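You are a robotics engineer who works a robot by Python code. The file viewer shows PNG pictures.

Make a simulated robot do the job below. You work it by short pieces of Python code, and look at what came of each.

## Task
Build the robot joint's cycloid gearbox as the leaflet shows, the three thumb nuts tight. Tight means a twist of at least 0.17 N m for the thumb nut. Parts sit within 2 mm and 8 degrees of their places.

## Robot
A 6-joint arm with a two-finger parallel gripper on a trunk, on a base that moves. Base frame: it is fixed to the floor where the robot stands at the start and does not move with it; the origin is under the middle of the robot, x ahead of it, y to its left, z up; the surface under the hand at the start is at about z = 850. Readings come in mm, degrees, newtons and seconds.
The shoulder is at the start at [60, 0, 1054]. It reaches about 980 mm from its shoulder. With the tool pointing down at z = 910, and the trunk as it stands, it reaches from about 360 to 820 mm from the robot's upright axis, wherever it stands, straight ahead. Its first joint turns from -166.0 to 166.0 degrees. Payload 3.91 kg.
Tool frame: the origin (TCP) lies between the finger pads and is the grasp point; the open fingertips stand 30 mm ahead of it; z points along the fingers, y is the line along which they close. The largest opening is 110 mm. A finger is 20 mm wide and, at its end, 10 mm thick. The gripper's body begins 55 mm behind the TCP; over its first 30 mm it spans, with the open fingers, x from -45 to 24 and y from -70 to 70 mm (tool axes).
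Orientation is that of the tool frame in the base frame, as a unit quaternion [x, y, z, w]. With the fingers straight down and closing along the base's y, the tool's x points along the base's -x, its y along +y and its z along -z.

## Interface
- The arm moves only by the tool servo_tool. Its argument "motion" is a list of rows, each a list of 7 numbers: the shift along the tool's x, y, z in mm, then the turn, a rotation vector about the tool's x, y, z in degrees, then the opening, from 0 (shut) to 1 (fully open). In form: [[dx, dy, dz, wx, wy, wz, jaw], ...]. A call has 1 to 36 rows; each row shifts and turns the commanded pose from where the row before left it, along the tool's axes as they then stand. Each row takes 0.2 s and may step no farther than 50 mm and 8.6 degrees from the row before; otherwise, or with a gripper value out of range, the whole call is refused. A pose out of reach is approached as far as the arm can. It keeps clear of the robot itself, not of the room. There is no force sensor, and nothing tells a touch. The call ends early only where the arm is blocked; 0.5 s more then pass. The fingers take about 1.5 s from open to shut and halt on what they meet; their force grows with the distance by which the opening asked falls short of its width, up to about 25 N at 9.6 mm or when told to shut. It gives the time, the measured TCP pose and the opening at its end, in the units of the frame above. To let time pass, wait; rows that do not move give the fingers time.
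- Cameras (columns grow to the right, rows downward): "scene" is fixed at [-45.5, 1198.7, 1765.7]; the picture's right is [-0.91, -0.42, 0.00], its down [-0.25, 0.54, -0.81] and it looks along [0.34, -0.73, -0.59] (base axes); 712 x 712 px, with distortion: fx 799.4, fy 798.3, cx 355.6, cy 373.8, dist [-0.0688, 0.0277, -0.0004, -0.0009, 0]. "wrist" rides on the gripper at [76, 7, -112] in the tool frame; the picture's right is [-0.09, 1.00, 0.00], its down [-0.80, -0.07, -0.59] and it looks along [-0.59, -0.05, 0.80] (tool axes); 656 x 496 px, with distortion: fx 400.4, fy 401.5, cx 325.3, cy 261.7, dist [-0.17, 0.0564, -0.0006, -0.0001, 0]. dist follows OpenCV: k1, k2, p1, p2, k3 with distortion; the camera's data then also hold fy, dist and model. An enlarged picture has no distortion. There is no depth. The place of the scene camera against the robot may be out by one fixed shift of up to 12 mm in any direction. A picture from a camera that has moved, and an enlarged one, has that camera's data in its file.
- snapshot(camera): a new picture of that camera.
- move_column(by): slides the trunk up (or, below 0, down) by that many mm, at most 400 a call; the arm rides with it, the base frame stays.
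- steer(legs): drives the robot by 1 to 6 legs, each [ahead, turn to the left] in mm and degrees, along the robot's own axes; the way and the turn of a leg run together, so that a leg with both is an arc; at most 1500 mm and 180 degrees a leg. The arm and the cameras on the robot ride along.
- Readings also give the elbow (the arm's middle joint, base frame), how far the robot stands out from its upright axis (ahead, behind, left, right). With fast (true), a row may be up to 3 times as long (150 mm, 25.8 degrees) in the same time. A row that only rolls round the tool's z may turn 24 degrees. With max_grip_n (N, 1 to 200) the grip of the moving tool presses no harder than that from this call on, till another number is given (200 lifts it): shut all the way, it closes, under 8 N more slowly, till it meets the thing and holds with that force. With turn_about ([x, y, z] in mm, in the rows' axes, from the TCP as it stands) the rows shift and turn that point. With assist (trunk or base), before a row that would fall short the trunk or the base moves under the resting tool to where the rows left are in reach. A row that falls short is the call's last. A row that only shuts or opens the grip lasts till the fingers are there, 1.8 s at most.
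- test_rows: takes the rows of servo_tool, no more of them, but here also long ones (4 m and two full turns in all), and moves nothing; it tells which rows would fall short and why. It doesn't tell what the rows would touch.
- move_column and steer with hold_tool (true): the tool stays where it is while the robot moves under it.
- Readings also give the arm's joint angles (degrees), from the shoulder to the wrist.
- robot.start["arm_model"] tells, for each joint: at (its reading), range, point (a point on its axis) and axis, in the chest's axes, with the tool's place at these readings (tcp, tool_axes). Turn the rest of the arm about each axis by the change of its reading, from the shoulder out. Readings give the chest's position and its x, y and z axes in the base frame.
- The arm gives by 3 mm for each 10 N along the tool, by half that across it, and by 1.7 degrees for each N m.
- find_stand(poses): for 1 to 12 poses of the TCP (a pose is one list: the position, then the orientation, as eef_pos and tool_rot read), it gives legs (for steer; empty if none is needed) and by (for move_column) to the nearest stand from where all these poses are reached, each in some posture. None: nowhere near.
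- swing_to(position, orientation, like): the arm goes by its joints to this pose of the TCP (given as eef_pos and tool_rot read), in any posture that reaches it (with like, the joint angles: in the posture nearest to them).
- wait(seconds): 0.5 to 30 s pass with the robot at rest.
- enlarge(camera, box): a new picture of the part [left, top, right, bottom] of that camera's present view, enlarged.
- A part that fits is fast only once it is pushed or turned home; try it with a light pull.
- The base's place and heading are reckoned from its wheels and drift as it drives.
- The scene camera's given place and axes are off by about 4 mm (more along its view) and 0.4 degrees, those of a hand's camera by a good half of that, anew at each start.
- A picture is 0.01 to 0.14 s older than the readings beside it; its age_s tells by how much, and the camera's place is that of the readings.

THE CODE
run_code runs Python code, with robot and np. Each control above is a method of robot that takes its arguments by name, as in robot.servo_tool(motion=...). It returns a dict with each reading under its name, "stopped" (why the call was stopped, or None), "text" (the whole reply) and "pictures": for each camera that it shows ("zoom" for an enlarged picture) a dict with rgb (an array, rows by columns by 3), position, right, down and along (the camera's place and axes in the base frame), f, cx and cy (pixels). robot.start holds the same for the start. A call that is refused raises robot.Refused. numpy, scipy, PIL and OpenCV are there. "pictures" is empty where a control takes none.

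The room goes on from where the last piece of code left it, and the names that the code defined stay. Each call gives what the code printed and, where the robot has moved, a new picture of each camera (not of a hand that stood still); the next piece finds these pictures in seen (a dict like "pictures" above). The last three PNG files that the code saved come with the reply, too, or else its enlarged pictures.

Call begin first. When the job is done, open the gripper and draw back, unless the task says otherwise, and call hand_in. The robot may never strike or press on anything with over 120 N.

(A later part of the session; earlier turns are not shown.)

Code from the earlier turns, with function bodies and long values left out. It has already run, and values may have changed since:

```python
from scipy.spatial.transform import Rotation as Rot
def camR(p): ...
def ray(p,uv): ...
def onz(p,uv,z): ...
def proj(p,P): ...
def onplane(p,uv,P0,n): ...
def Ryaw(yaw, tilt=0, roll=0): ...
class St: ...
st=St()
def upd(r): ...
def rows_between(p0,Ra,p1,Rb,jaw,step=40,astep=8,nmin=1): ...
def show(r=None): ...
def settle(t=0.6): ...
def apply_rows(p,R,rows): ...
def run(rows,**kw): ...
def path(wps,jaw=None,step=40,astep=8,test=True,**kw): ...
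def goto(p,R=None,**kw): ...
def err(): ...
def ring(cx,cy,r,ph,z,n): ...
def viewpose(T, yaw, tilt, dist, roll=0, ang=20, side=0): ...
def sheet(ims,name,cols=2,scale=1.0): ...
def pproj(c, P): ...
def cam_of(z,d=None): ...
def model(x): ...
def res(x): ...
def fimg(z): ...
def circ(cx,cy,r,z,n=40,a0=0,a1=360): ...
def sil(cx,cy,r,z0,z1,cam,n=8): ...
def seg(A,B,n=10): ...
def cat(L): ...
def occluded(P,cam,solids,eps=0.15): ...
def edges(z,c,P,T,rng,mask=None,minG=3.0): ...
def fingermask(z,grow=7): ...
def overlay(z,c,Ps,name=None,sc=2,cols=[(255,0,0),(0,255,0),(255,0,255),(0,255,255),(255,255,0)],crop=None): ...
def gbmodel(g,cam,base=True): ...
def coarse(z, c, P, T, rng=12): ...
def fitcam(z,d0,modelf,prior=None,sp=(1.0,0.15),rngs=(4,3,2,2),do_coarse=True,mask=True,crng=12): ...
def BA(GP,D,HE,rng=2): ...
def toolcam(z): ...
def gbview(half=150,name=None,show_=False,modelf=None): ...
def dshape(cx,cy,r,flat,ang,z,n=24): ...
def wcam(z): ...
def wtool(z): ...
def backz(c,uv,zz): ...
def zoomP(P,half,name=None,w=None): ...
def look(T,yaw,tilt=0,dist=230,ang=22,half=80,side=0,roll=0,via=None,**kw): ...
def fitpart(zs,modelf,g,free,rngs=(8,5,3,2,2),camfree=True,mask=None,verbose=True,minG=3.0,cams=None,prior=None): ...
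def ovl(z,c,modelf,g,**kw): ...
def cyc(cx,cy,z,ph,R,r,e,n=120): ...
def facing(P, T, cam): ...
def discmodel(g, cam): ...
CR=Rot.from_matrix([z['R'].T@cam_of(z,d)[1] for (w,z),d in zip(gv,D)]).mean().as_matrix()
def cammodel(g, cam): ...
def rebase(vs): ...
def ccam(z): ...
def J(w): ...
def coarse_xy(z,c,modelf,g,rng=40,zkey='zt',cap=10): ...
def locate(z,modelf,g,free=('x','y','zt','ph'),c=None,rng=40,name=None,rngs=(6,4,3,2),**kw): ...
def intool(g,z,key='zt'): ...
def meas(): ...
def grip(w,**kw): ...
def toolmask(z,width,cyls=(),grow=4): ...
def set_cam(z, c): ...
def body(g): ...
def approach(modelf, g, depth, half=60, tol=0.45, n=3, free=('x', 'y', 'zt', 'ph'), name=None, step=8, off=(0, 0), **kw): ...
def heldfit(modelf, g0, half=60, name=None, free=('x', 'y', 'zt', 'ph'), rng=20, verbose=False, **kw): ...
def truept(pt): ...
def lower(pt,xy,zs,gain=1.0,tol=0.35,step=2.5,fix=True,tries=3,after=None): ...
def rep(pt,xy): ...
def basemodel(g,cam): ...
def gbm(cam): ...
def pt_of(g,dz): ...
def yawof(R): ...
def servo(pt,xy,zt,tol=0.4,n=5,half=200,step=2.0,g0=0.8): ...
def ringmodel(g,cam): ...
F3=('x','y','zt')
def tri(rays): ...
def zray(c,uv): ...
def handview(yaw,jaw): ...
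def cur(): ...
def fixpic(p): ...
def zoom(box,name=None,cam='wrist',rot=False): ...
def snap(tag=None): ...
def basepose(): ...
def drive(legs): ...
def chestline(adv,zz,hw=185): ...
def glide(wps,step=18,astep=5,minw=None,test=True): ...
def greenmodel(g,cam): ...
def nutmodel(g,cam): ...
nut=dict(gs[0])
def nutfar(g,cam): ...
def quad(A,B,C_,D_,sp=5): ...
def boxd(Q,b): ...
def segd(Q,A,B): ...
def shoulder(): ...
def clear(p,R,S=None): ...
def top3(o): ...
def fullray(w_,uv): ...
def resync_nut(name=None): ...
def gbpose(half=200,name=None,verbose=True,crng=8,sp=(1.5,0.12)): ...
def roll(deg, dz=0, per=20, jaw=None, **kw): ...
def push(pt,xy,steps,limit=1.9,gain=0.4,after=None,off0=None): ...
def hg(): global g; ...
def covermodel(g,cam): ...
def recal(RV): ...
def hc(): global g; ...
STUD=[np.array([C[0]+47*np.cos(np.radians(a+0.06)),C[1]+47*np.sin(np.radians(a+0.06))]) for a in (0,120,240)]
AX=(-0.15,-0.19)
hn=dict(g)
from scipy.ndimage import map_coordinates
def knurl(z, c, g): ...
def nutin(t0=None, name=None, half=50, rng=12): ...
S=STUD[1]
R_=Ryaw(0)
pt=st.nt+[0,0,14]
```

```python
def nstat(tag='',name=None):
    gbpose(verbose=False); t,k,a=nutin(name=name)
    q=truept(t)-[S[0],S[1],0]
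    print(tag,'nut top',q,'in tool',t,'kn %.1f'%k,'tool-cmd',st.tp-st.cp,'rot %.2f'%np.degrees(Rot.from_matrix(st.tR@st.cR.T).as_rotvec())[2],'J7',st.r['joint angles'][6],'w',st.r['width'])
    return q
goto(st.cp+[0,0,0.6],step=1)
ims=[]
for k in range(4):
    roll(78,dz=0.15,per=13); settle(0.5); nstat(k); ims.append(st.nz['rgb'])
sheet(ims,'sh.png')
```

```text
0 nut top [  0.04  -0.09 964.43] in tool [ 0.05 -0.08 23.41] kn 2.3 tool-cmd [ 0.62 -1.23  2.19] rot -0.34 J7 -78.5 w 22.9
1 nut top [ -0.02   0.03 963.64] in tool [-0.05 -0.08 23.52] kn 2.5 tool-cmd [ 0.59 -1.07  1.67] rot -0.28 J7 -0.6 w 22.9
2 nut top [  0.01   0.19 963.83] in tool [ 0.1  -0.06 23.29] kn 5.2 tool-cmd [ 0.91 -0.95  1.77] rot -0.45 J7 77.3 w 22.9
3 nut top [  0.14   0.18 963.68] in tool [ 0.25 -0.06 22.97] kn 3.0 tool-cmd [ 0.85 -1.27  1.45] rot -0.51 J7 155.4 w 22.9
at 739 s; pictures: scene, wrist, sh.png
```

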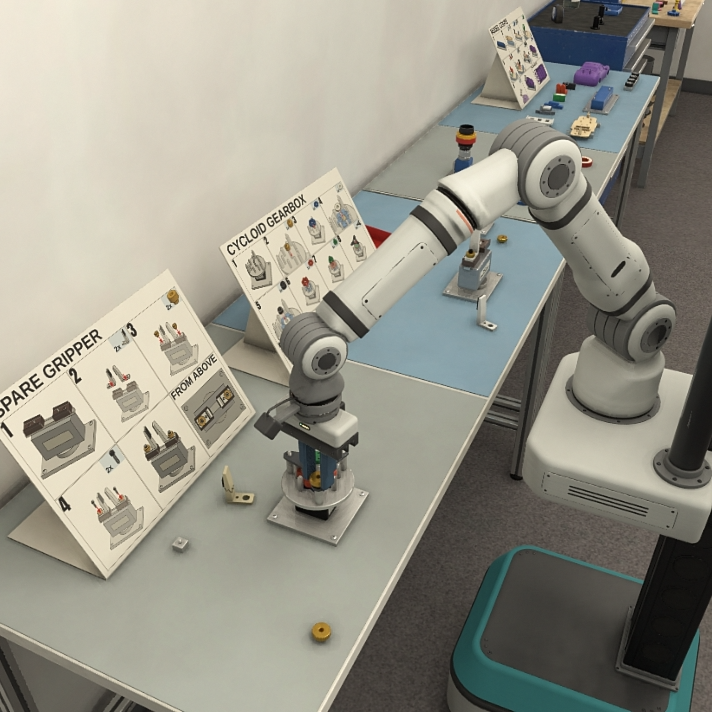

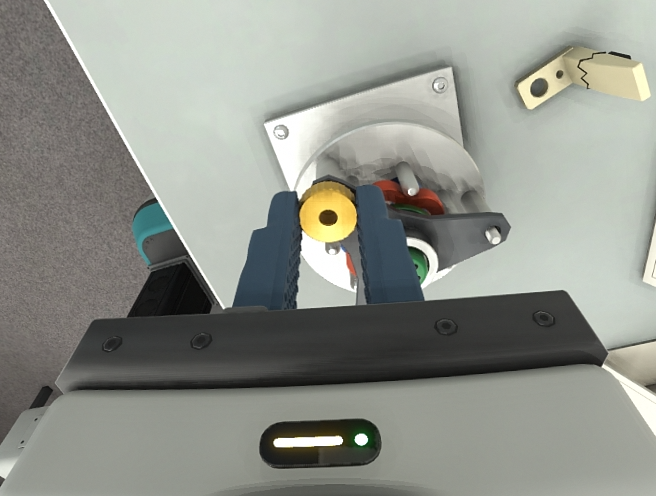

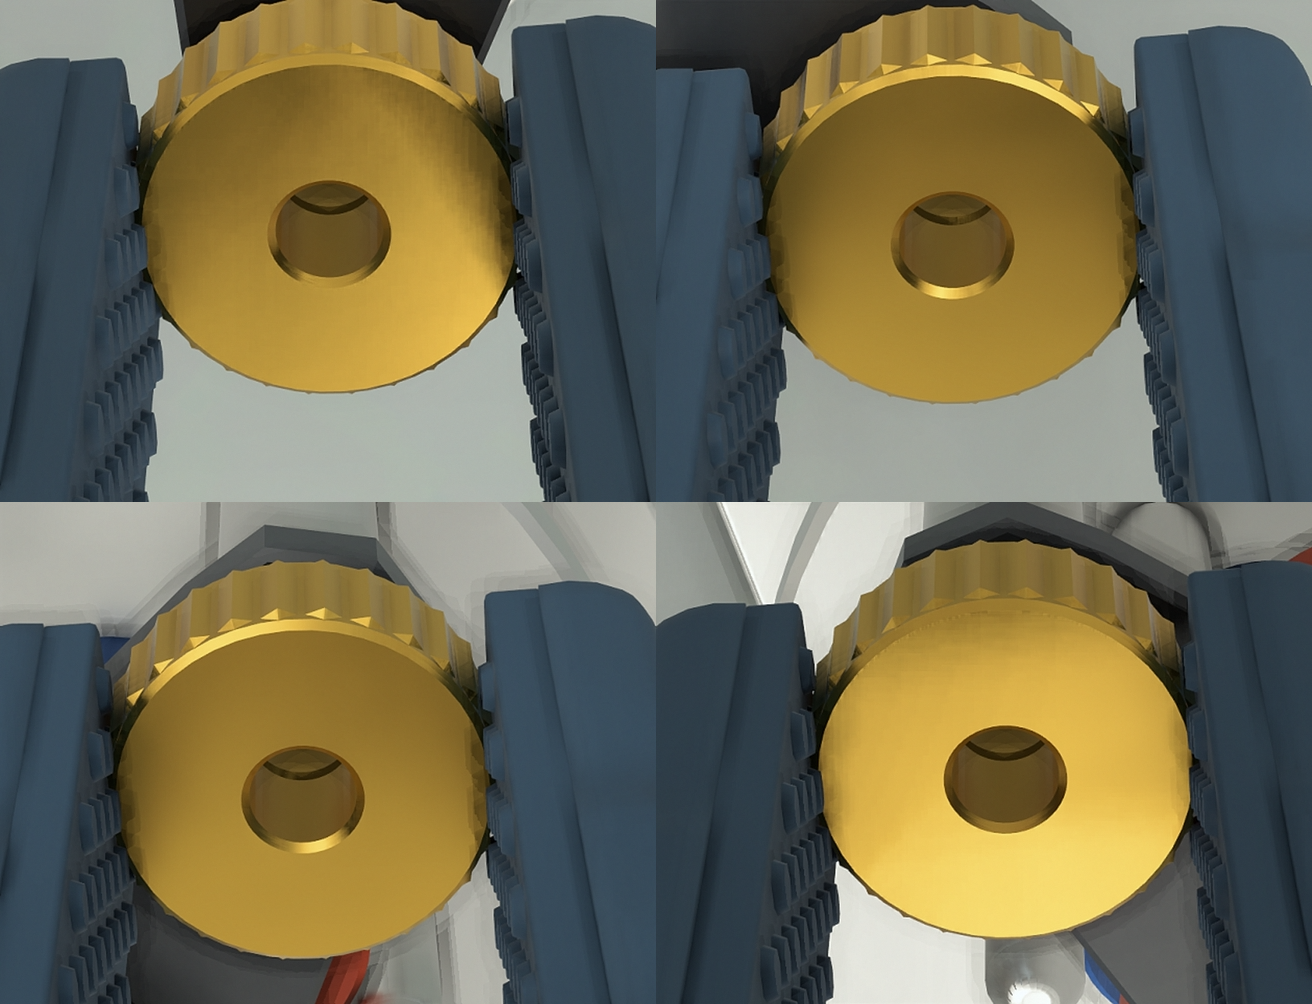

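```python
for dz in (1.5,1.0,1.0):
    goto(st.cp+[0,0,dz],step=1); settle(0.5); nstat('pull')
goto(st.cp+[0,0,-2.0],step=1); settle(0.5); nstat('back')
```

```text
pull nut top [  0.12   0.11 963.56] in tool [ 0.16 -0.08 23.15] kn 2.9 tool-cmd [ 0.9  -1.24  0.02] rot -0.53 J7 155.4 w 22.9
pull nut top [  0.08   0.12 963.52] in tool [ 0.14 -0.09 23.18] kn 2.9 tool-cmd [ 0.88 -1.2  -1.  ] rot -0.54 J7 155.4 w 22.9
pull nut top [  0.08   0.12 963.52] in tool [ 0.15 -0.09 23.18] kn 3.0 tool-cmd [ 0.88 -1.21 -1.99] rot -0.54 J7 155.4 w 22.9
back nut top [  0.1    0.1  963.55] in tool [ 0.15 -0.08 23.17] kn 2.9 tool-cmd [ 0.89 -1.24  0.03] rot -0.32 J7 155.2 w 22.9
at 743 s; pictures: scene, wrist, 1804_zoom.png, 1809_zoom.png, 1811_zoom.png
```

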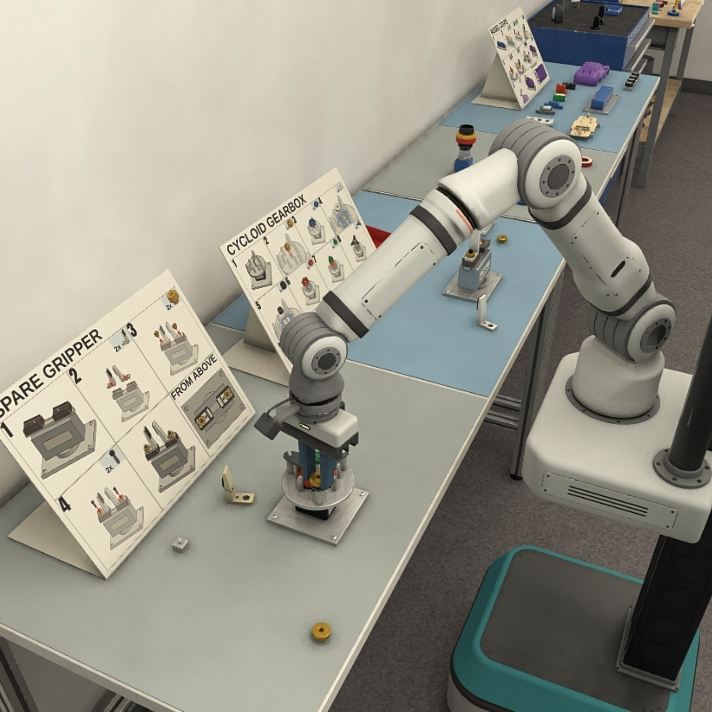

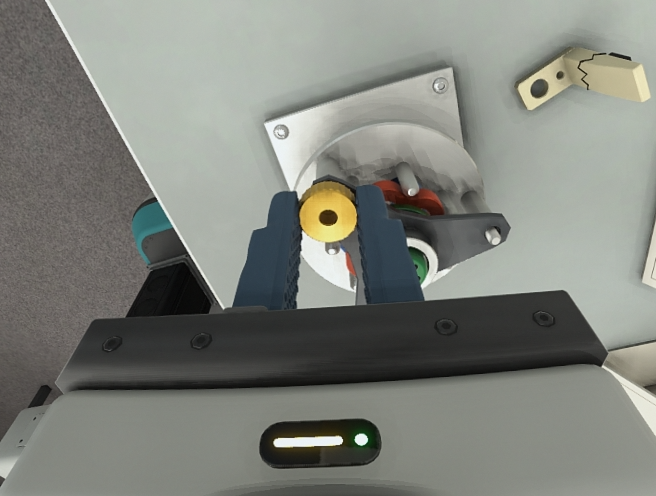

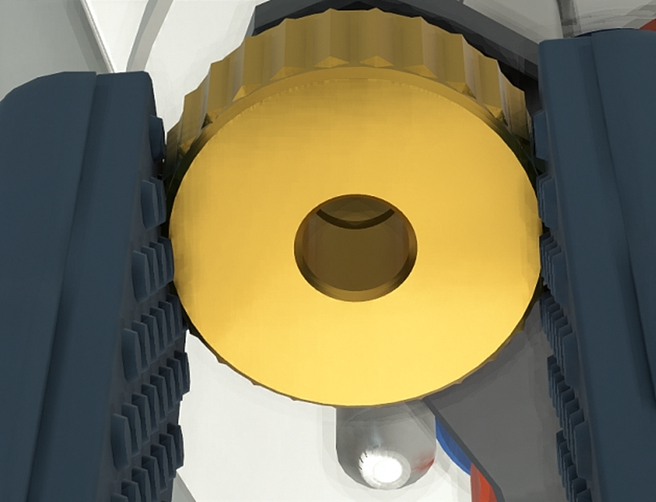

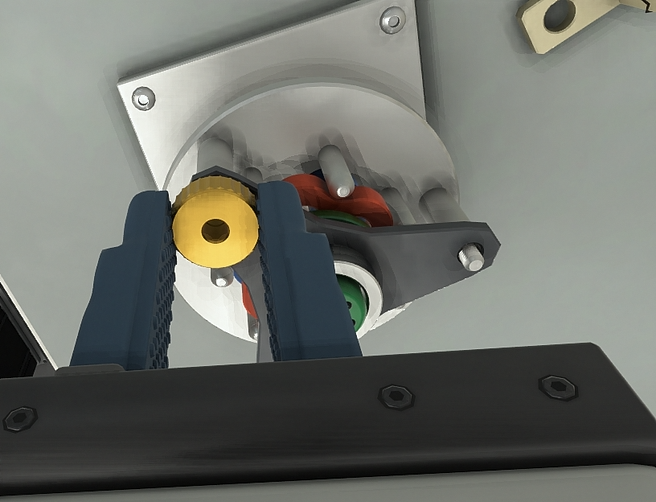

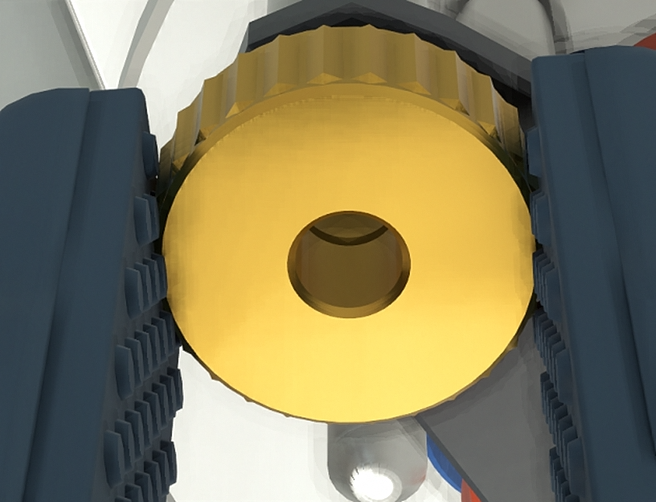

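```python
def knurl(z,c,g):
    # rib phase (deg mod 15, anticlockwise from above, from the tool's x) from the outline of the head's lower rim
    R=c[1]@CR.T; a0=np.arctan2(R[1,0],R[0,0]); a=np.radians(np.arange(-37.5,37.5,0.25)); rr=np.arange(11.5,14.5,0.02)
    im=z['rgb'].astype(float); ye=im[...,0]-im[...,2]
    A,Rr=np.meshgrid(a,rr,indexing='ij')
    P=np.c_[(g['x']+Rr*np.cos(a0+A)).ravel(),(g['y']+Rr*np.sin(a0+A)).ravel(),np.full(A.size,g['zt']-7.3)]
    uv=pproj(c,P); v=map_coordinates(ye,[uv[:,1],uv[:,0]],order=1,mode='nearest').reshape(A.shape)
    rad=11.5+0.02*np.clip((v-15)/25,0,1).sum(1); st.rad=rad
    d=rad-np.polyval(np.polyfit(a,rad,2),a); s=np.sum(d*np.hanning(len(a))*np.exp(1j*24*a))
    return np.degrees(np.angle(s))/24%15, abs(s)/len(a)*4
print(nutin(), st.rad.mean())
grip(30.5); settle(0.4); nstat('open')
ims=[]
for k in range(3):
    roll(-105,per=21); settle(0.5); nstat('rewind'); ims.append(st.nz['rgb'])
sheet(ims,'sh.png')
```

```text
(array([ 0.15, -0.08, 23.17]), np.float64(2.8031845152730663), np.float64(0.03647724711492803)) 12.837907234423804
Traceback (most recent call last):
  File "code116", line 12, in <module>
    grip(30.5); settle(0.4); nstat('open')
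                ~~~~~~^^^^^
  File "code9", line 3, in settle
    return upd(robot.wait(seconds=t))
               ~~~~~~~~~~^^^^^^^^^^^
Refused: 0.4 is not a number from 0.5 to 30
at 743 s; pictures: scene, wrist, 1814_zoom.png
```

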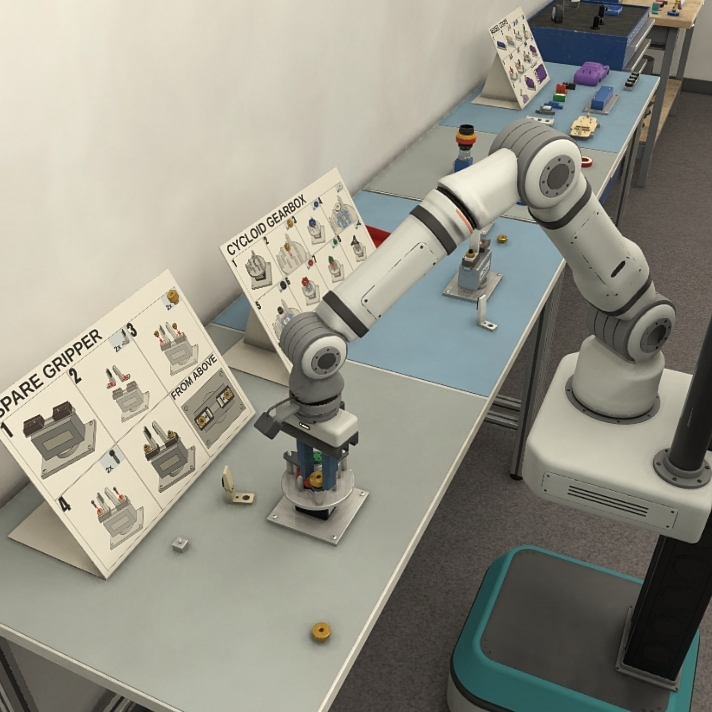

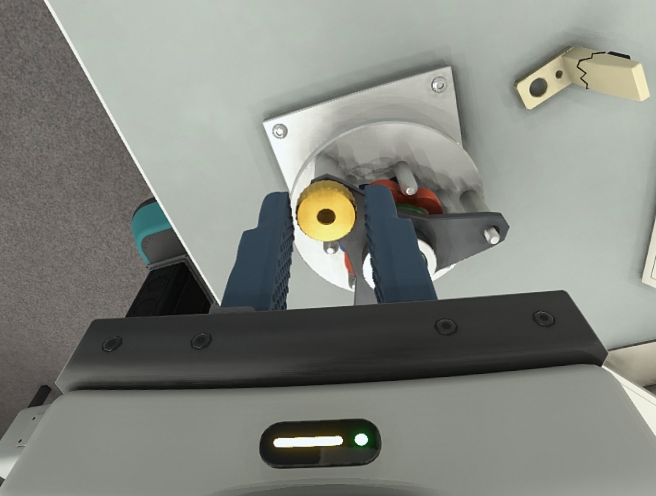

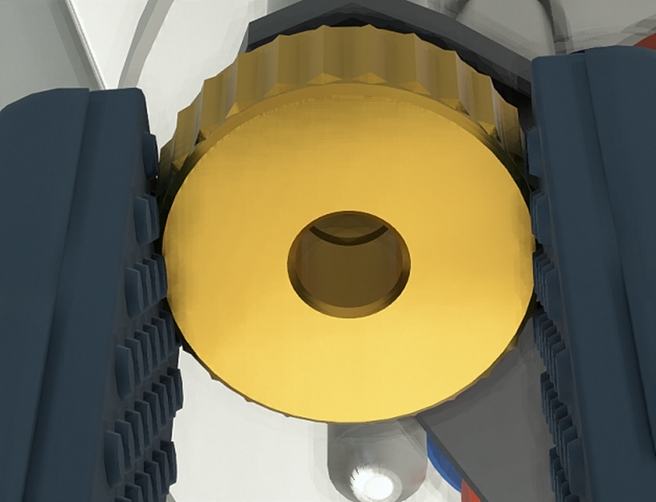

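```python
settle(0.5); nstat('open'); print(np.round(st.rad[::6],2))
ims=[st.nz['rgb']]
def centre(lim=0.5,gain=0.7,depth=None):
    e=st.nt-[AX[0],AX[1],st.nt[2] if depth is None else depth]
    if np.hypot(e[0],e[1])>lim or abs(e[2])>0.8:
        goto(st.cp+st.cR@(e*gain),step=1); settle(0.5); nstat('  centred')
centre()
for k in range(3):
    roll(-105,per=21); settle(0.5); nstat('rewind'); ims.append(st.nz['rgb']); centre(0.9)
sheet(ims,'sh.png')
```

```text
open nut top [  0.19   0.14 963.63] in tool [ 0.9  -0.72 22.81] kn 2.8 tool-cmd [ 1.44 -2.07 -0.26] rot -0.31 J7 155.1 w 30.2
[12.77 12.95 12.95 12.79 12.75 12.78 12.79 12.8  12.79 12.94 13.03 12.88 12.81 12.82 12.82 12.84 12.85 12.9  13.05 12.95 12.86 12.84 12.83 12.83 12.84 12.85
 13.   12.99 12.84 12.83 12.83 12.81 12.8  12.8  12.93 13.01 12.84 12.77 12.77 12.77 12.75 12.74 12.83 12.98 12.86 12.69 12.68 12.66 12.66 12.67]
  centred nut top [  0.2    0.16 963.7 ] in tool [ 0.02 -0.17 23.51] kn 2.8 tool-cmd [ 1.31 -1.86  0.52] rot -0.30 J7 155.2 w 30.2
rewind nut top [ -0.11   0.08 963.54] in tool [ 0.38 -1.48 24.27] kn 15.0 tool-cmd [ 1.11 -0.41  1.13] rot -0.06 J7 50.1 w 30.2
  centred nut top [ -0.08   0.08 963.49] in tool [-0.   -0.21 24.13] kn 0.2 tool-cmd [ 1.15 -0.78  0.93] rot -0.15 J7 50.1 w 30.2
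rewind nut top [ -0.07  -0.06 963.53] in tool [-0.67 -0.15 24.5 ] kn 13.6 tool-cmd [ 1.42 -1.83  1.34] rot -0.34 J7 -55.0 w 30.2
rewind nut top [  0.18  -0.04 963.33] in tool [ 0.7   0.33 24.32] kn 10.8 tool-cmd [ 0.75 -1.17  0.96] rot -0.15 J7 -160.0 w 30.2
  centred nut top [  0.2   -0.03 963.5 ] in tool [-0.41  0.12 24.5 ] kn 9.7 tool-cmd [ 1.11 -0.74  1.31] rot -0.18 J7 -160.0 w 30.2
at 753 s; pictures: scene, wrist, sh.png
```

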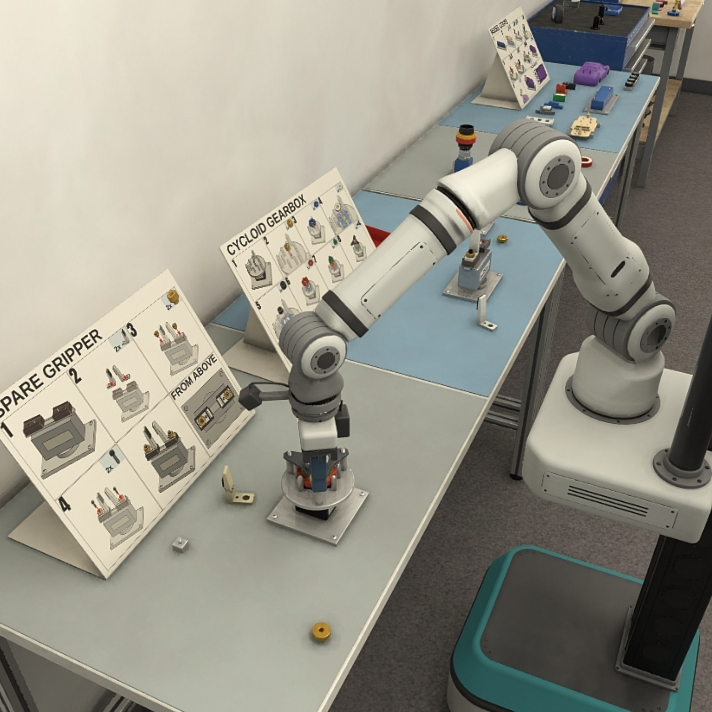

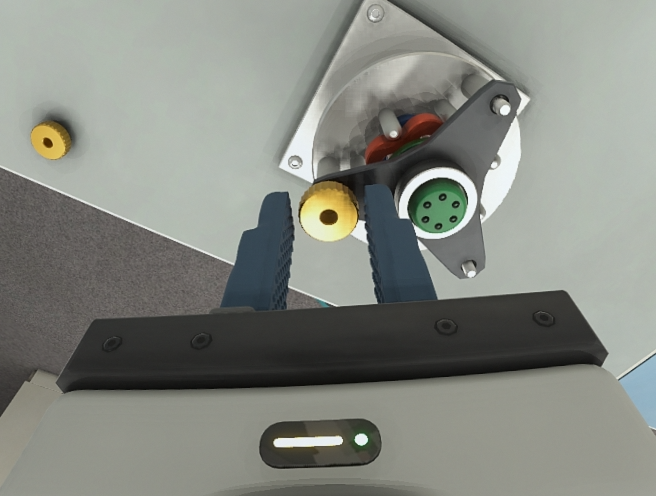

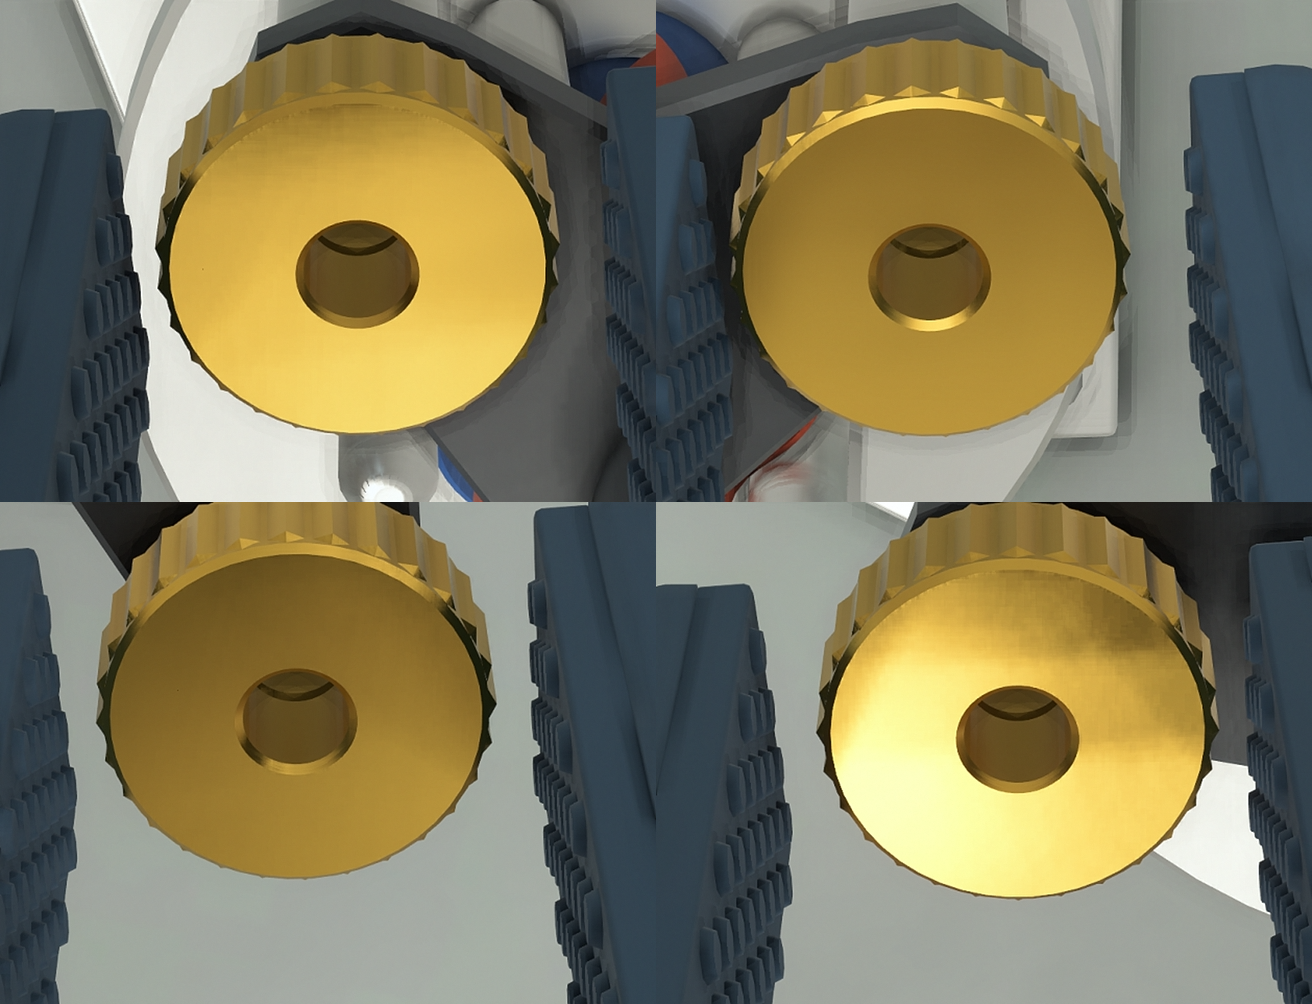

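```python
NR=28; PER=360/NR
def knurl(z,c,g):
    R=c[1]@CR.T; a0=np.arctan2(R[1,0],R[0,0]); a=np.radians(np.arange(-38.5,38.6,0.25)); rr=np.arange(11.5,14.5,0.02)
    im=z['rgb'].astype(float); ye=im[...,0]-im[...,2]; ye=np.minimum(ye,2.0*(im[...,1]-im[...,2]))
    A,Rr=np.meshgrid(a,rr,indexing='ij')
    P=np.c_[(g['x']+Rr*np.cos(a0+A)).ravel(),(g['y']+Rr*np.sin(a0+A)).ravel(),np.full(A.size,g['zt']-7.3)]
    uv=pproj(c,P); v=map_coordinates(ye,[uv[:,1],uv[:,0]],order=1,mode='nearest').reshape(A.shape)
    rad=11.5+0.02*np.clip((v-15)/25,0,1).sum(1); st.rad=rad
    d=rad-np.polyval(np.polyfit(a,rad,2),a); s=np.sum(d*np.hanning(len(a))*np.exp(1j*NR*a))
    return np.degrees(np.angle(s))/NR%PER, abs(s)/len(a)*4
import io,contextlib
def nutin(t0=None,name=None,half=56,rng=12):
    t0=st.nt if t0 is None else np.array(t0,float)
    q=st.cp+st.cR@t0; g=dict(nut); g['x'],g['y'],g['zt']=q
    w=snap(); p_,R_=wtool(w); z=zoomP(p_+R_@(t0+[0,0,3]),half); c=ccam(z)
    with contextlib.redirect_stdout(io.StringIO()):
        g=locate(z,nutmodel,g,free=F3,c=c,rng=rng,name=name)
    st.nt=st.cR.T@(body(g)-st.cp); k,a=knurl(z,c,g); st.kn=k; st.ka=a; st.nz=z
    return st.nt,k,a
def nstat(tag='',name=None):
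    gbpose(verbose=False); t,k,a=nutin(name=name)
    q=truept(t)-[S[0],S[1],0]; st.q=q
    print(tag,'top',q,'in tool',t,'kn %.1f (%.2f)'%(k,a),'tool-cmd',st.tp-st.cp,'rot %.2f'%np.degrees(Rot.from_matrix(st.tR@st.cR.T).as_rotvec())[2],'J7',st.r['joint angles'][6],'w',st.r['width'])
    return q
def j7(): return st.r['joint angles'][6]
def rewind(to=-160,n=3):
    grip(31); settle(0.5); nstat('open'); centre(0.7)
    d=(to-j7())/n
    for k in range(n):
        roll(d,per=22); settle(0.5); nstat('rewind'); centre(1.0 if k<n-1 else 0.6,depth=None if k<n-1 else 22.8)
def stroke(to=160,n=3,pitch=1.0):
    grip(0); settle(0.5); nstat('grip'); d=(to-j7())/n; k0=st.kn
    for k in range(n):
        r=roll(d,dz=pitch*d/360,per=15); settle(0.5); nstat('turn')
        dk=(st.kn-k0+PER/2)%PER-PER/2; k0=st.kn
        if abs(dk)>1.2 or r['stopped']: print('slip',dk); return False
    return True
nstat(); centre(0.6,depth=22.8)
if stroke(): rewind(); stroke()
```

```text
top [  0.09  -0.05 963.25] in tool [-0.51  0.09 24.74] kn 8.5 (0.08) tool-cmd [ 1.11 -0.75  1.3 ] rot -0.18 J7 -160.0 w 30.2
  centred top [  0.15  -0.06 963.23] in tool [-0.4   0.15 22.32] kn 8.5 (0.08) tool-cmd [ 1.15 -0.46  0.22] rot -0.18 J7 -160.0 w 30.2
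grip top [  0.13  -0.06 963.22] in tool [-0.5  -0.1  22.11] kn 8.5 (0.08) tool-cmd [ 1.35 -0.6   0.  ] rot -0.18 J7 -160.0 w 23.6
turn top [ -0.01  -0.05 963.23] in tool [-0.58 -0.11 22.22] kn 8.1 (0.08) tool-cmd [ 0.69 -1.4   0.41] rot -0.07 J7 -53.2 w 23.6
turn top [ -0.09   0.07 962.83] in tool [-0.45 -0.1  22.2 ] kn 9.0 (0.08) tool-cmd [ 0.15 -0.45  0.29] rot 0.03 J7 53.4 w 23.6
turn top [  0.11   0.13 962.65] in tool [-0.34 -0.1  22.05] kn 9.0 (0.08) tool-cmd [ 0.98 -0.33  0.26] rot -0.28 J7 160.2 w 23.6
open top [  0.15   0.08 962.58] in tool [ 0.28 -0.84 22.77] kn 8.7 (0.08) tool-cmd [ 1.56 -1.19  0.9 ] rot -0.30 J7 160.1 w 30.0
  centred top [  0.14   0.06 962.52] in tool [ 0.16 -0.89 23.56] kn 8.7 (0.08) tool-cmd [ 1.98 -1.53  1.63] rot -0.27 J7 160.1 w 30.0
rewind top [ -0.07   0.02 962.45] in tool [ 0.5   0.05 23.11] kn 5.1 (0.08) tool-cmd [ 1.46 -1.26  1.12] rot -0.10 J7 53.2 w 30.0
rewind top [ -0.1   -0.06 962.69] in tool [-0.28  0.86 23.97] kn 0.7 (0.07) tool-cmd [ 1.88 -1.29  2.22] rot -0.17 J7 -53.5 w 30.0
  centred top [ -0.04  -0.05 962.67] in tool [ 0.68 -0.32 24.64] kn 0.8 (0.08) tool-cmd [ 1.28 -0.56  2.86] rot -0.19 J7 -53.3 w 30.0
rewind top [  0.16  -0.05 962.44] in tool [ 0.88  0.47 23.67] kn 10.0 (0.08) tool-cmd [ 0.96 -1.17  1.68] rot -0.22 J7 -159.9 w 30.0
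  centred top [  0.83   0.17 962.39] in tool [ 0.46 -0.47 22.43] kn 10.9 (0.08) tool-cmd [ 1.63 -1.51  0.98] rot -0.29 J7 -160.0 w 30.0
grip top [  0.06  -0.   962.34] in tool [-0.43 -0.12 22.38] kn 10.2 (0.08) tool-cmd [ 1.43 -0.91  0.89] rot -0.36 J7 -160.0 w 23.4
turn top [ -0.01  -0.06 962.39] in tool [-0.37 -0.09 22.48] kn 10.6 (0.07) tool-cmd [ 0.98 -1.42  1.33] rot -0.26 J7 -53.2 w 23.3
turn top [ -0.09   0.09 961.92] in tool [-0.29 -0.1  22.48] kn 11.8 (0.08) tool-cmd [ 0.52 -0.74  1.15] rot -0.27 J7 53.6 w 23.3
slip 1.2026637348213889
at 779 s; pictures: scene, wrist, 1953_zoom.png, 1957_zoom.png, 1959_zoom.png
```

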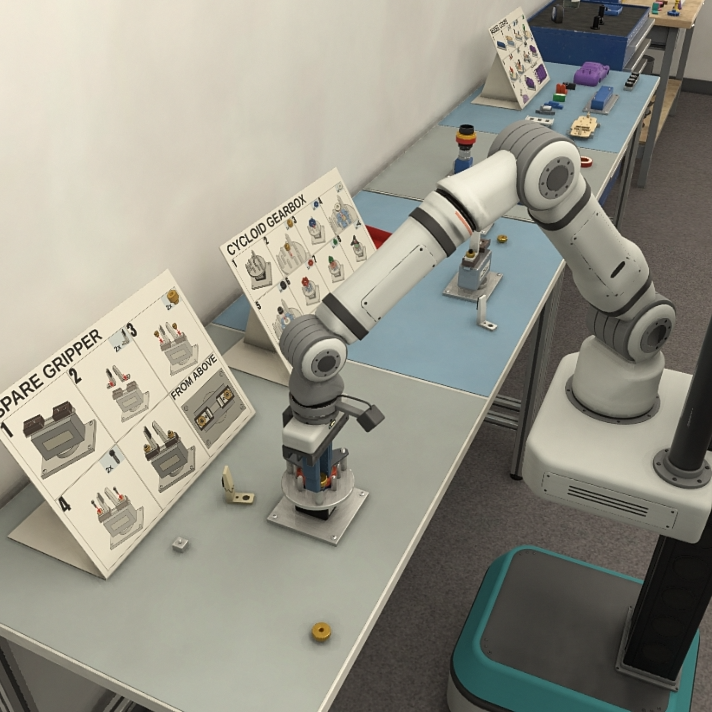

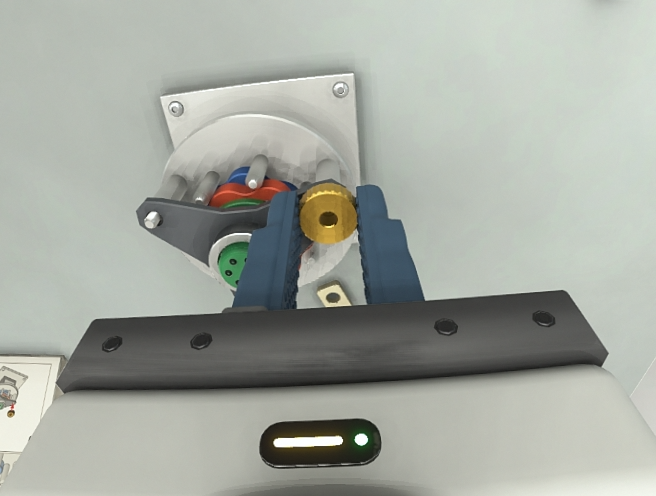

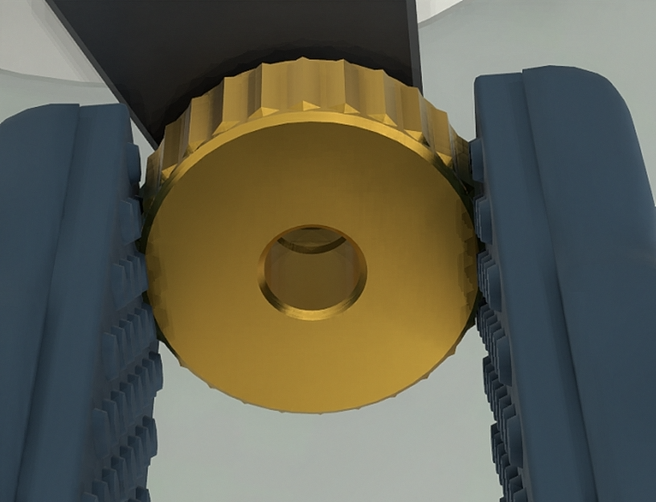

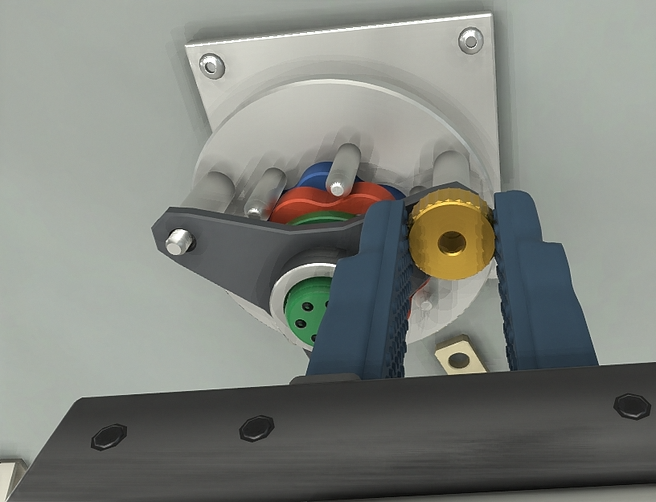

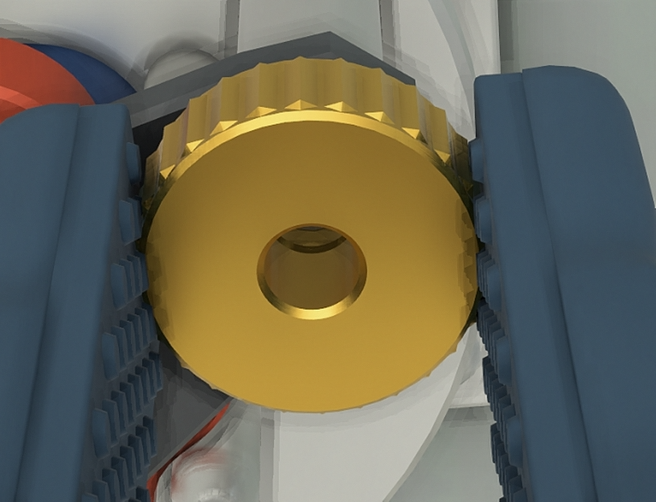

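```python
def stroke(to=160,n=3,pitch=1.0,thr=2.0,regrip=True):
    if regrip: grip(0); settle(0.5); nstat('grip')
    d=(to-j7())/n; k0=st.kn
    for k in range(n):
        r=roll(d,dz=pitch*d/360,per=15); settle(0.5); nstat('turn')
        dk=(st.kn-k0+PER/2)%PER-PER/2; k0=st.kn
        if abs(dk)>thr or r['stopped']: print('slip',dk); return False
    return True
if stroke(n=1,regrip=False): rewind(); stroke(n=5)
```

```text
turn top [  0.11   0.14 961.79] in tool [-0.08 -0.07 22.3 ] kn 12.4 (0.08) tool-cmd [ 1.03 -0.89  1.14] rot -0.05 J7 159.7 w 23.3
open top [  0.13   0.11 961.79] in tool [ 0.44  0.64 24.06] kn 12.4 (0.08) tool-cmd [ 0.23 -1.23  2.91] rot -0.05 J7 159.7 w 31.1
  centred top [  0.17   0.14 961.92] in tool [-0.27 -0.19 24.56] kn 12.4 (0.08) tool-cmd [ 0.61 -1.    3.54] rot -0.05 J7 159.7 w 31.1
rewind top [ -0.17   0.06 961.78] in tool [ 0.97 -1.06 23.3 ] kn 8.7 (0.08) tool-cmd [ 1.04 -0.23  2.15] rot 0.13 J7 52.8 w 31.1
  centred top [ -0.11   0.06 961.62] in tool [ 0.09 -0.76 23.28] kn 8.7 (0.08) tool-cmd [1.01 0.08 1.96] rot 0.10 J7 52.8 w 31.1
rewind top [ -0.01  -0.05 961.7 ] in tool [-0.14 -0.01 24.2 ] kn 4.8 (0.08) tool-cmd [ 1.13 -0.81  2.96] rot -0.31 J7 -53.3 w 31.1
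rewind top [  0.19  -0.03 961.64] in tool [ 0.09  0.3  23.57] kn 1.3 (0.08) tool-cmd [ 0.99 -0.48  2.26] rot -0.25 J7 -159.9 w 31.1
grip top [  0.15  -0.06 961.44] in tool [ 0.01 -0.08 23.52] kn 1.3 (0.08) tool-cmd [ 1.23 -0.78  2.02] rot -0.24 J7 -159.8 w 23.3
turn top [  0.08  -0.08 961.61] in tool [ 0.01 -0.08 23.45] kn 1.5 (0.08) tool-cmd [ 1.02 -0.76  2.3 ] rot -0.21 J7 -95.8 w 23.3
turn top [ -0.04  -0.03 961.26] in tool [-0.1  -0.06 23.61] kn 0.6 (0.08) tool-cmd [ 0.97 -0.82  2.28] rot -0.27 J7 -32.1 w 23.3
turn top [ -0.21   0.02 961.25] in tool [ 0.05 -0.05 23.42] kn 0.9 (0.08) tool-cmd [ 0.89 -0.54  2.26] rot -0.01 J7 31.7 w 23.3
turn top [ -0.13   0.15 961.2 ] in tool [ 0.04 -0.06 23.43] kn 0.9 (0.08) tool-cmd [ 0.92 -0.51  2.39] rot -0.07 J7 95.8 w 23.3
turn top [  0.13   0.26 961.07] in tool [ 0.19 -0.05 23.29] kn 0.5 (0.08) tool-cmd [ 1.07 -0.66  2.3 ] rot -0.06 J7 159.8 w 23.3
at 802 s; pictures: scene, wrist, 2034_zoom.png, 2038_zoom.png, 2040_zoom.png
```

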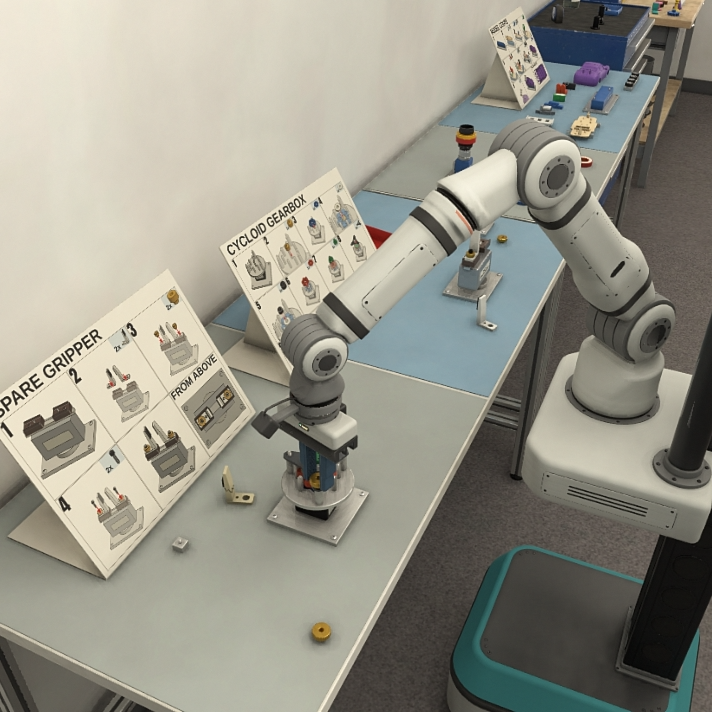

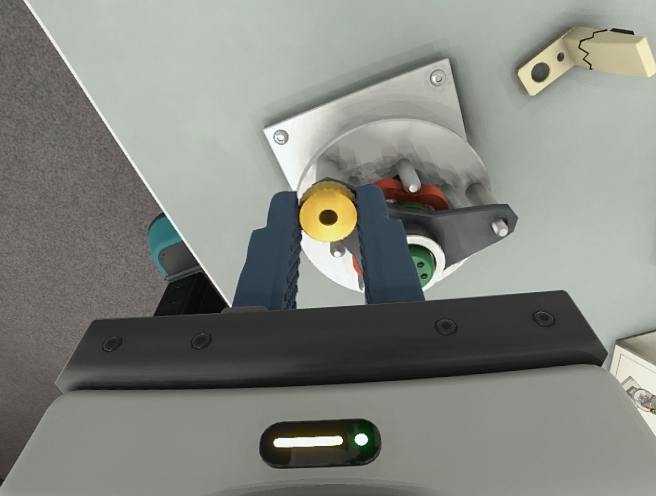

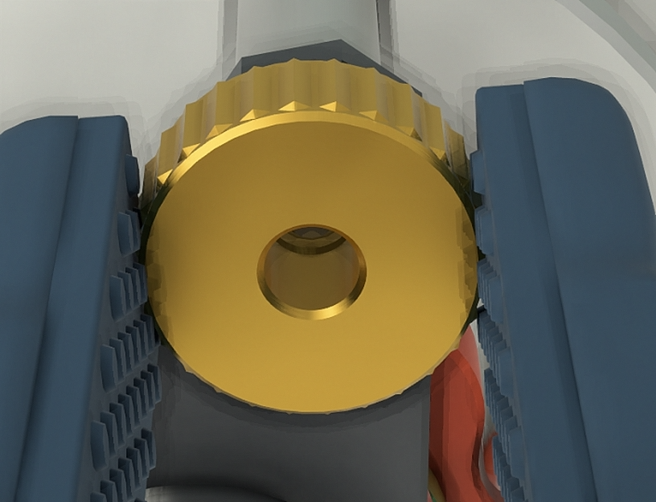

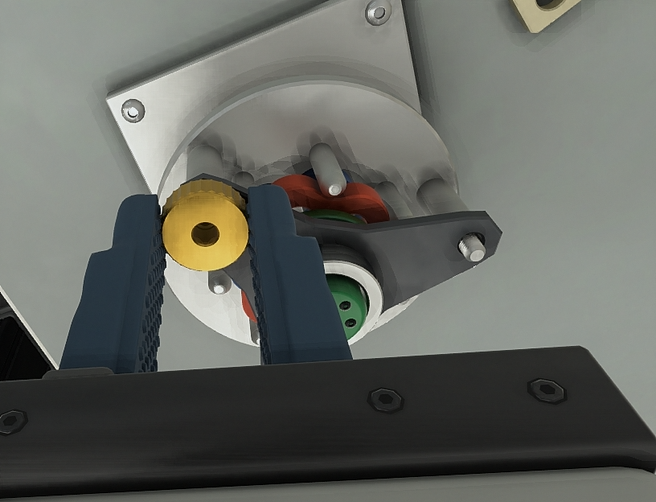

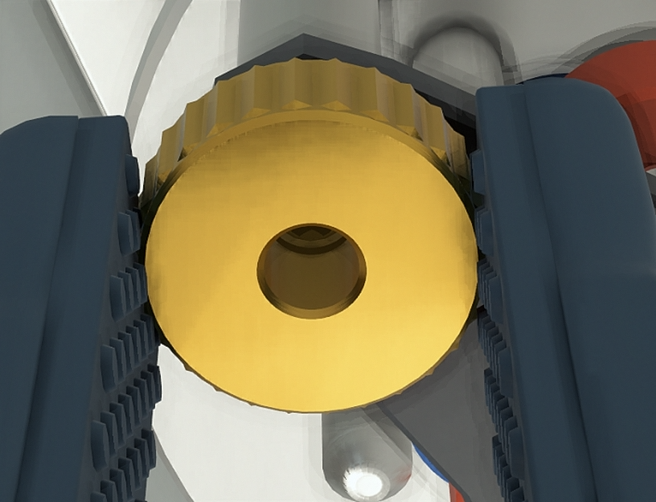

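```python
rewind(); stroke(n=10)
```

```text
open top [  0.12   0.22 961.04] in tool [ 0.54  0.56 24.09] kn 0.5 (0.08) tool-cmd [ 0.38 -0.86  3.07] rot -0.04 J7 159.8 w 31.4
  centred top [  0.14   0.24 961.08] in tool [-0.23 -0.27 24.83] kn 0.5 (0.08) tool-cmd [ 0.76 -0.65  3.86] rot -0.04 J7 159.7 w 31.4
rewind top [ -0.19   0.11 960.93] in tool [ 0.1  -0.56 24.09] kn 10.0 (0.08) tool-cmd [ 0.33 -0.37  2.97] rot -0.18 J7 53.1 w 31.4
rewind top [ -0.02  -0.13 961.02] in tool [-0.52  0.06 24.23] kn 5.1 (0.09) tool-cmd [ 0.55 -1.56  3.19] rot -0.26 J7 -53.1 w 31.4
rewind top [  0.13  -0.07 960.55] in tool [-1.08 -0.03 24.25] kn 2.4 (0.07) tool-cmd [ 1.43 -0.42  2.74] rot -0.35 J7 -159.5 w 31.4
  centred top [  0.14  -0.03 960.63] in tool [-0.55 -0.39 23.86] kn 2.4 (0.08) tool-cmd [ 1.67 -0.52  3.45] rot -0.38 J7 -159.5 w 31.4
grip top [  0.09  -0.06 960.58] in tool [-0.71 -0.09 23.57] kn 2.5 (0.07) tool-cmd [ 1.59 -0.21  3.11] rot -0.37 J7 -159.5 w 23.4
turn top [  0.1   -0.04 960.67] in tool [-0.68 -0.09 23.53] kn 2.8 (0.07) tool-cmd [ 1.56 -0.54  3.25] rot -0.07 J7 -127.8 w 23.4
turn top [  0.    -0.05 960.6 ] in tool [-0.72 -0.09 23.61] kn 2.9 (0.07) tool-cmd [ 1.41 -0.98  3.34] rot -0.12 J7 -95.9 w 23.4
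turn top [ -0.09  -0.05 960.74] in tool [-0.81 -0.11 23.75] kn 2.1 (0.07) tool-cmd [ 1.04 -1.4   3.71] rot -0.40 J7 -63.8 w 23.4
turn top [  0.     0.01 960.16] in tool [-0.82 -0.1  23.76] kn 2.0 (0.08) tool-cmd [ 0.67 -1.4   3.23] rot -0.12 J7 -32.1 w 23.4
turn top [ -0.07  -0.   960.18] in tool [-0.72 -0.1  23.67] kn 2.4 (0.08) tool-cmd [ 0.23 -0.98  3.25] rot -0.07 J7 0.1 w 23.4
turn top [  0.07   0.04 960.03] in tool [-0.04 -0.09 24.17] kn 0.7 (0.07) tool-cmd [ 0.8  -0.52  3.7 ] rot 0.05 J7 31.7 w 22.9
turn top [ -0.1    0.09 960.37] in tool [-0.21 -0.05 23.84] kn 3.3 (0.08) tool-cmd [ 0.48 -0.36  3.79] rot -0.21 J7 64.0 w 22.9
slip 2.6099298103179382
at 824 s; pictures: scene, wrist, 2121_zoom.png, 2125_zoom.png, 2127_zoom.png
```

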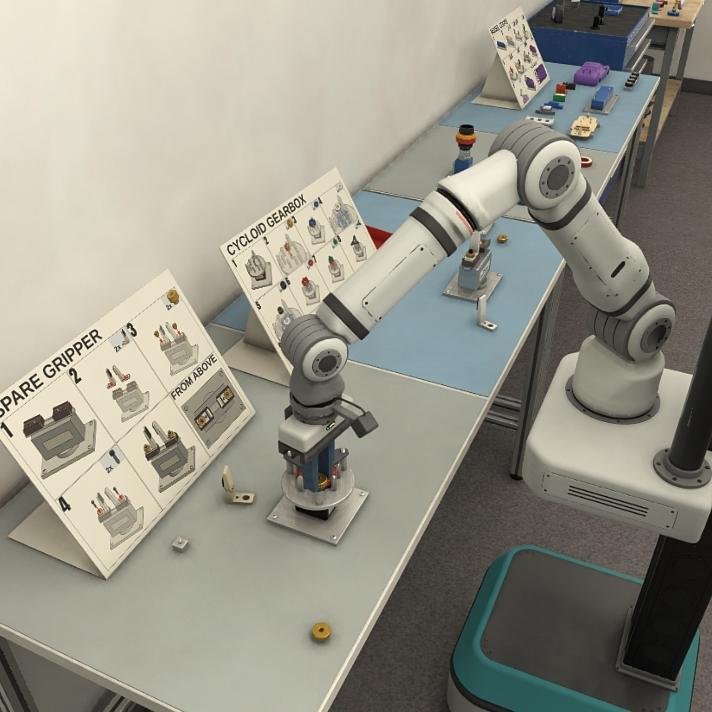

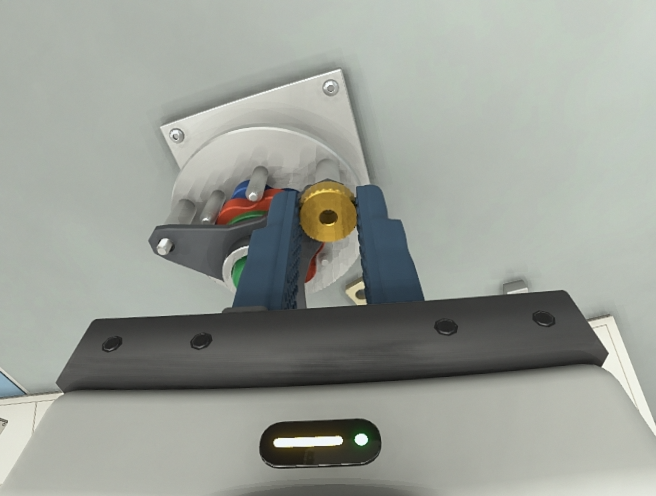

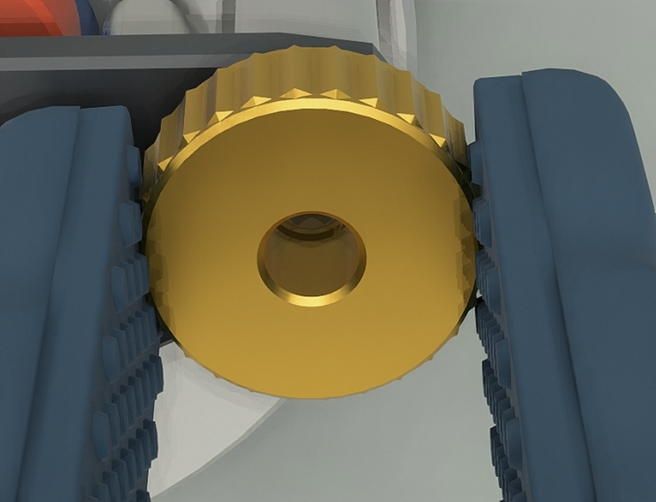

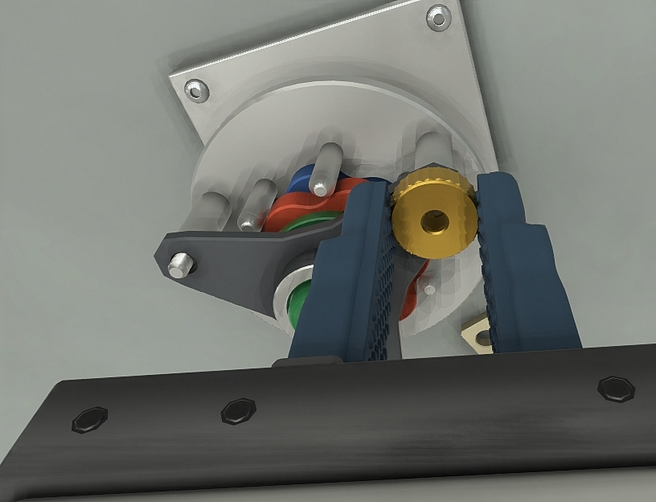

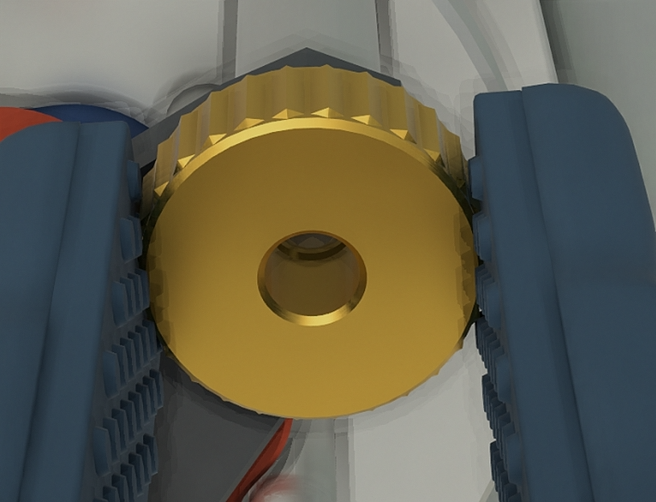

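```python
def creep(n=6,d=4):
    gbpose(verbose=False); nutin(); k0=st.kn; y0=yawof(st.tR); out=[]
    for k in range(n):
        roll(d,per=d); settle(0.5); gbpose(verbose=False); nutin(); y=yawof(st.tR)
        dy=-((y-y0+180)%360-180); dk=(st.kn-k0+PER/3)%PER-PER/3; k0,y0=st.kn,y; out.append(dy-dk)
        print('hand turned %.1f, nut turned %.1f'%(dy,dy-dk),'lag %.2f'%np.degrees(Rot.from_matrix(st.tR@st.cR.T).as_rotvec())[2],'top %.2f'%truept(st.nt)[2],st.nt,'w',st.r['width'],'J7',j7())
    return out
o=creep(8)
```

```text
hand turned 3.7, nut turned 3.5 lag 0.10 top 960.30 [-0.24 -0.06 23.87] w 22.9 J7 67.7
hand turned 3.8, nut turned 3.7 lag 0.25 top 960.36 [-0.2  -0.06 23.85] w 22.9 J7 71.6
hand turned 4.3, nut turned 3.4 lag -0.06 top 960.38 [-0.1  -0.04 23.83] w 22.9 J7 75.9
hand turned 4.0, nut turned 3.2 lag -0.06 top 960.51 [-0.13 -0.03 23.67] w 22.9 J7 79.7
hand turned 3.9, nut turned 3.4 lag 0.09 top 960.77 [-0.16 -0.02 23.6 ] w 22.9 J7 83.5
hand turned 4.0, nut turned 3.6 lag 0.08 top 960.57 [-0.25 -0.04 23.67] w 22.9 J7 87.6
hand turned 3.9, nut turned 3.6 lag 0.21 top 960.45 [-0.28 -0.05 23.74] w 22.9 J7 91.4
hand turned 3.8, nut turned 3.5 lag 0.41 top 960.45 [-0.31 -0.05 23.7 ] w 22.9 J7 95.3
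at 832 s; pictures: scene, wrist, 2174_zoom.png, 2178_zoom.png, 2180_zoom.png
```

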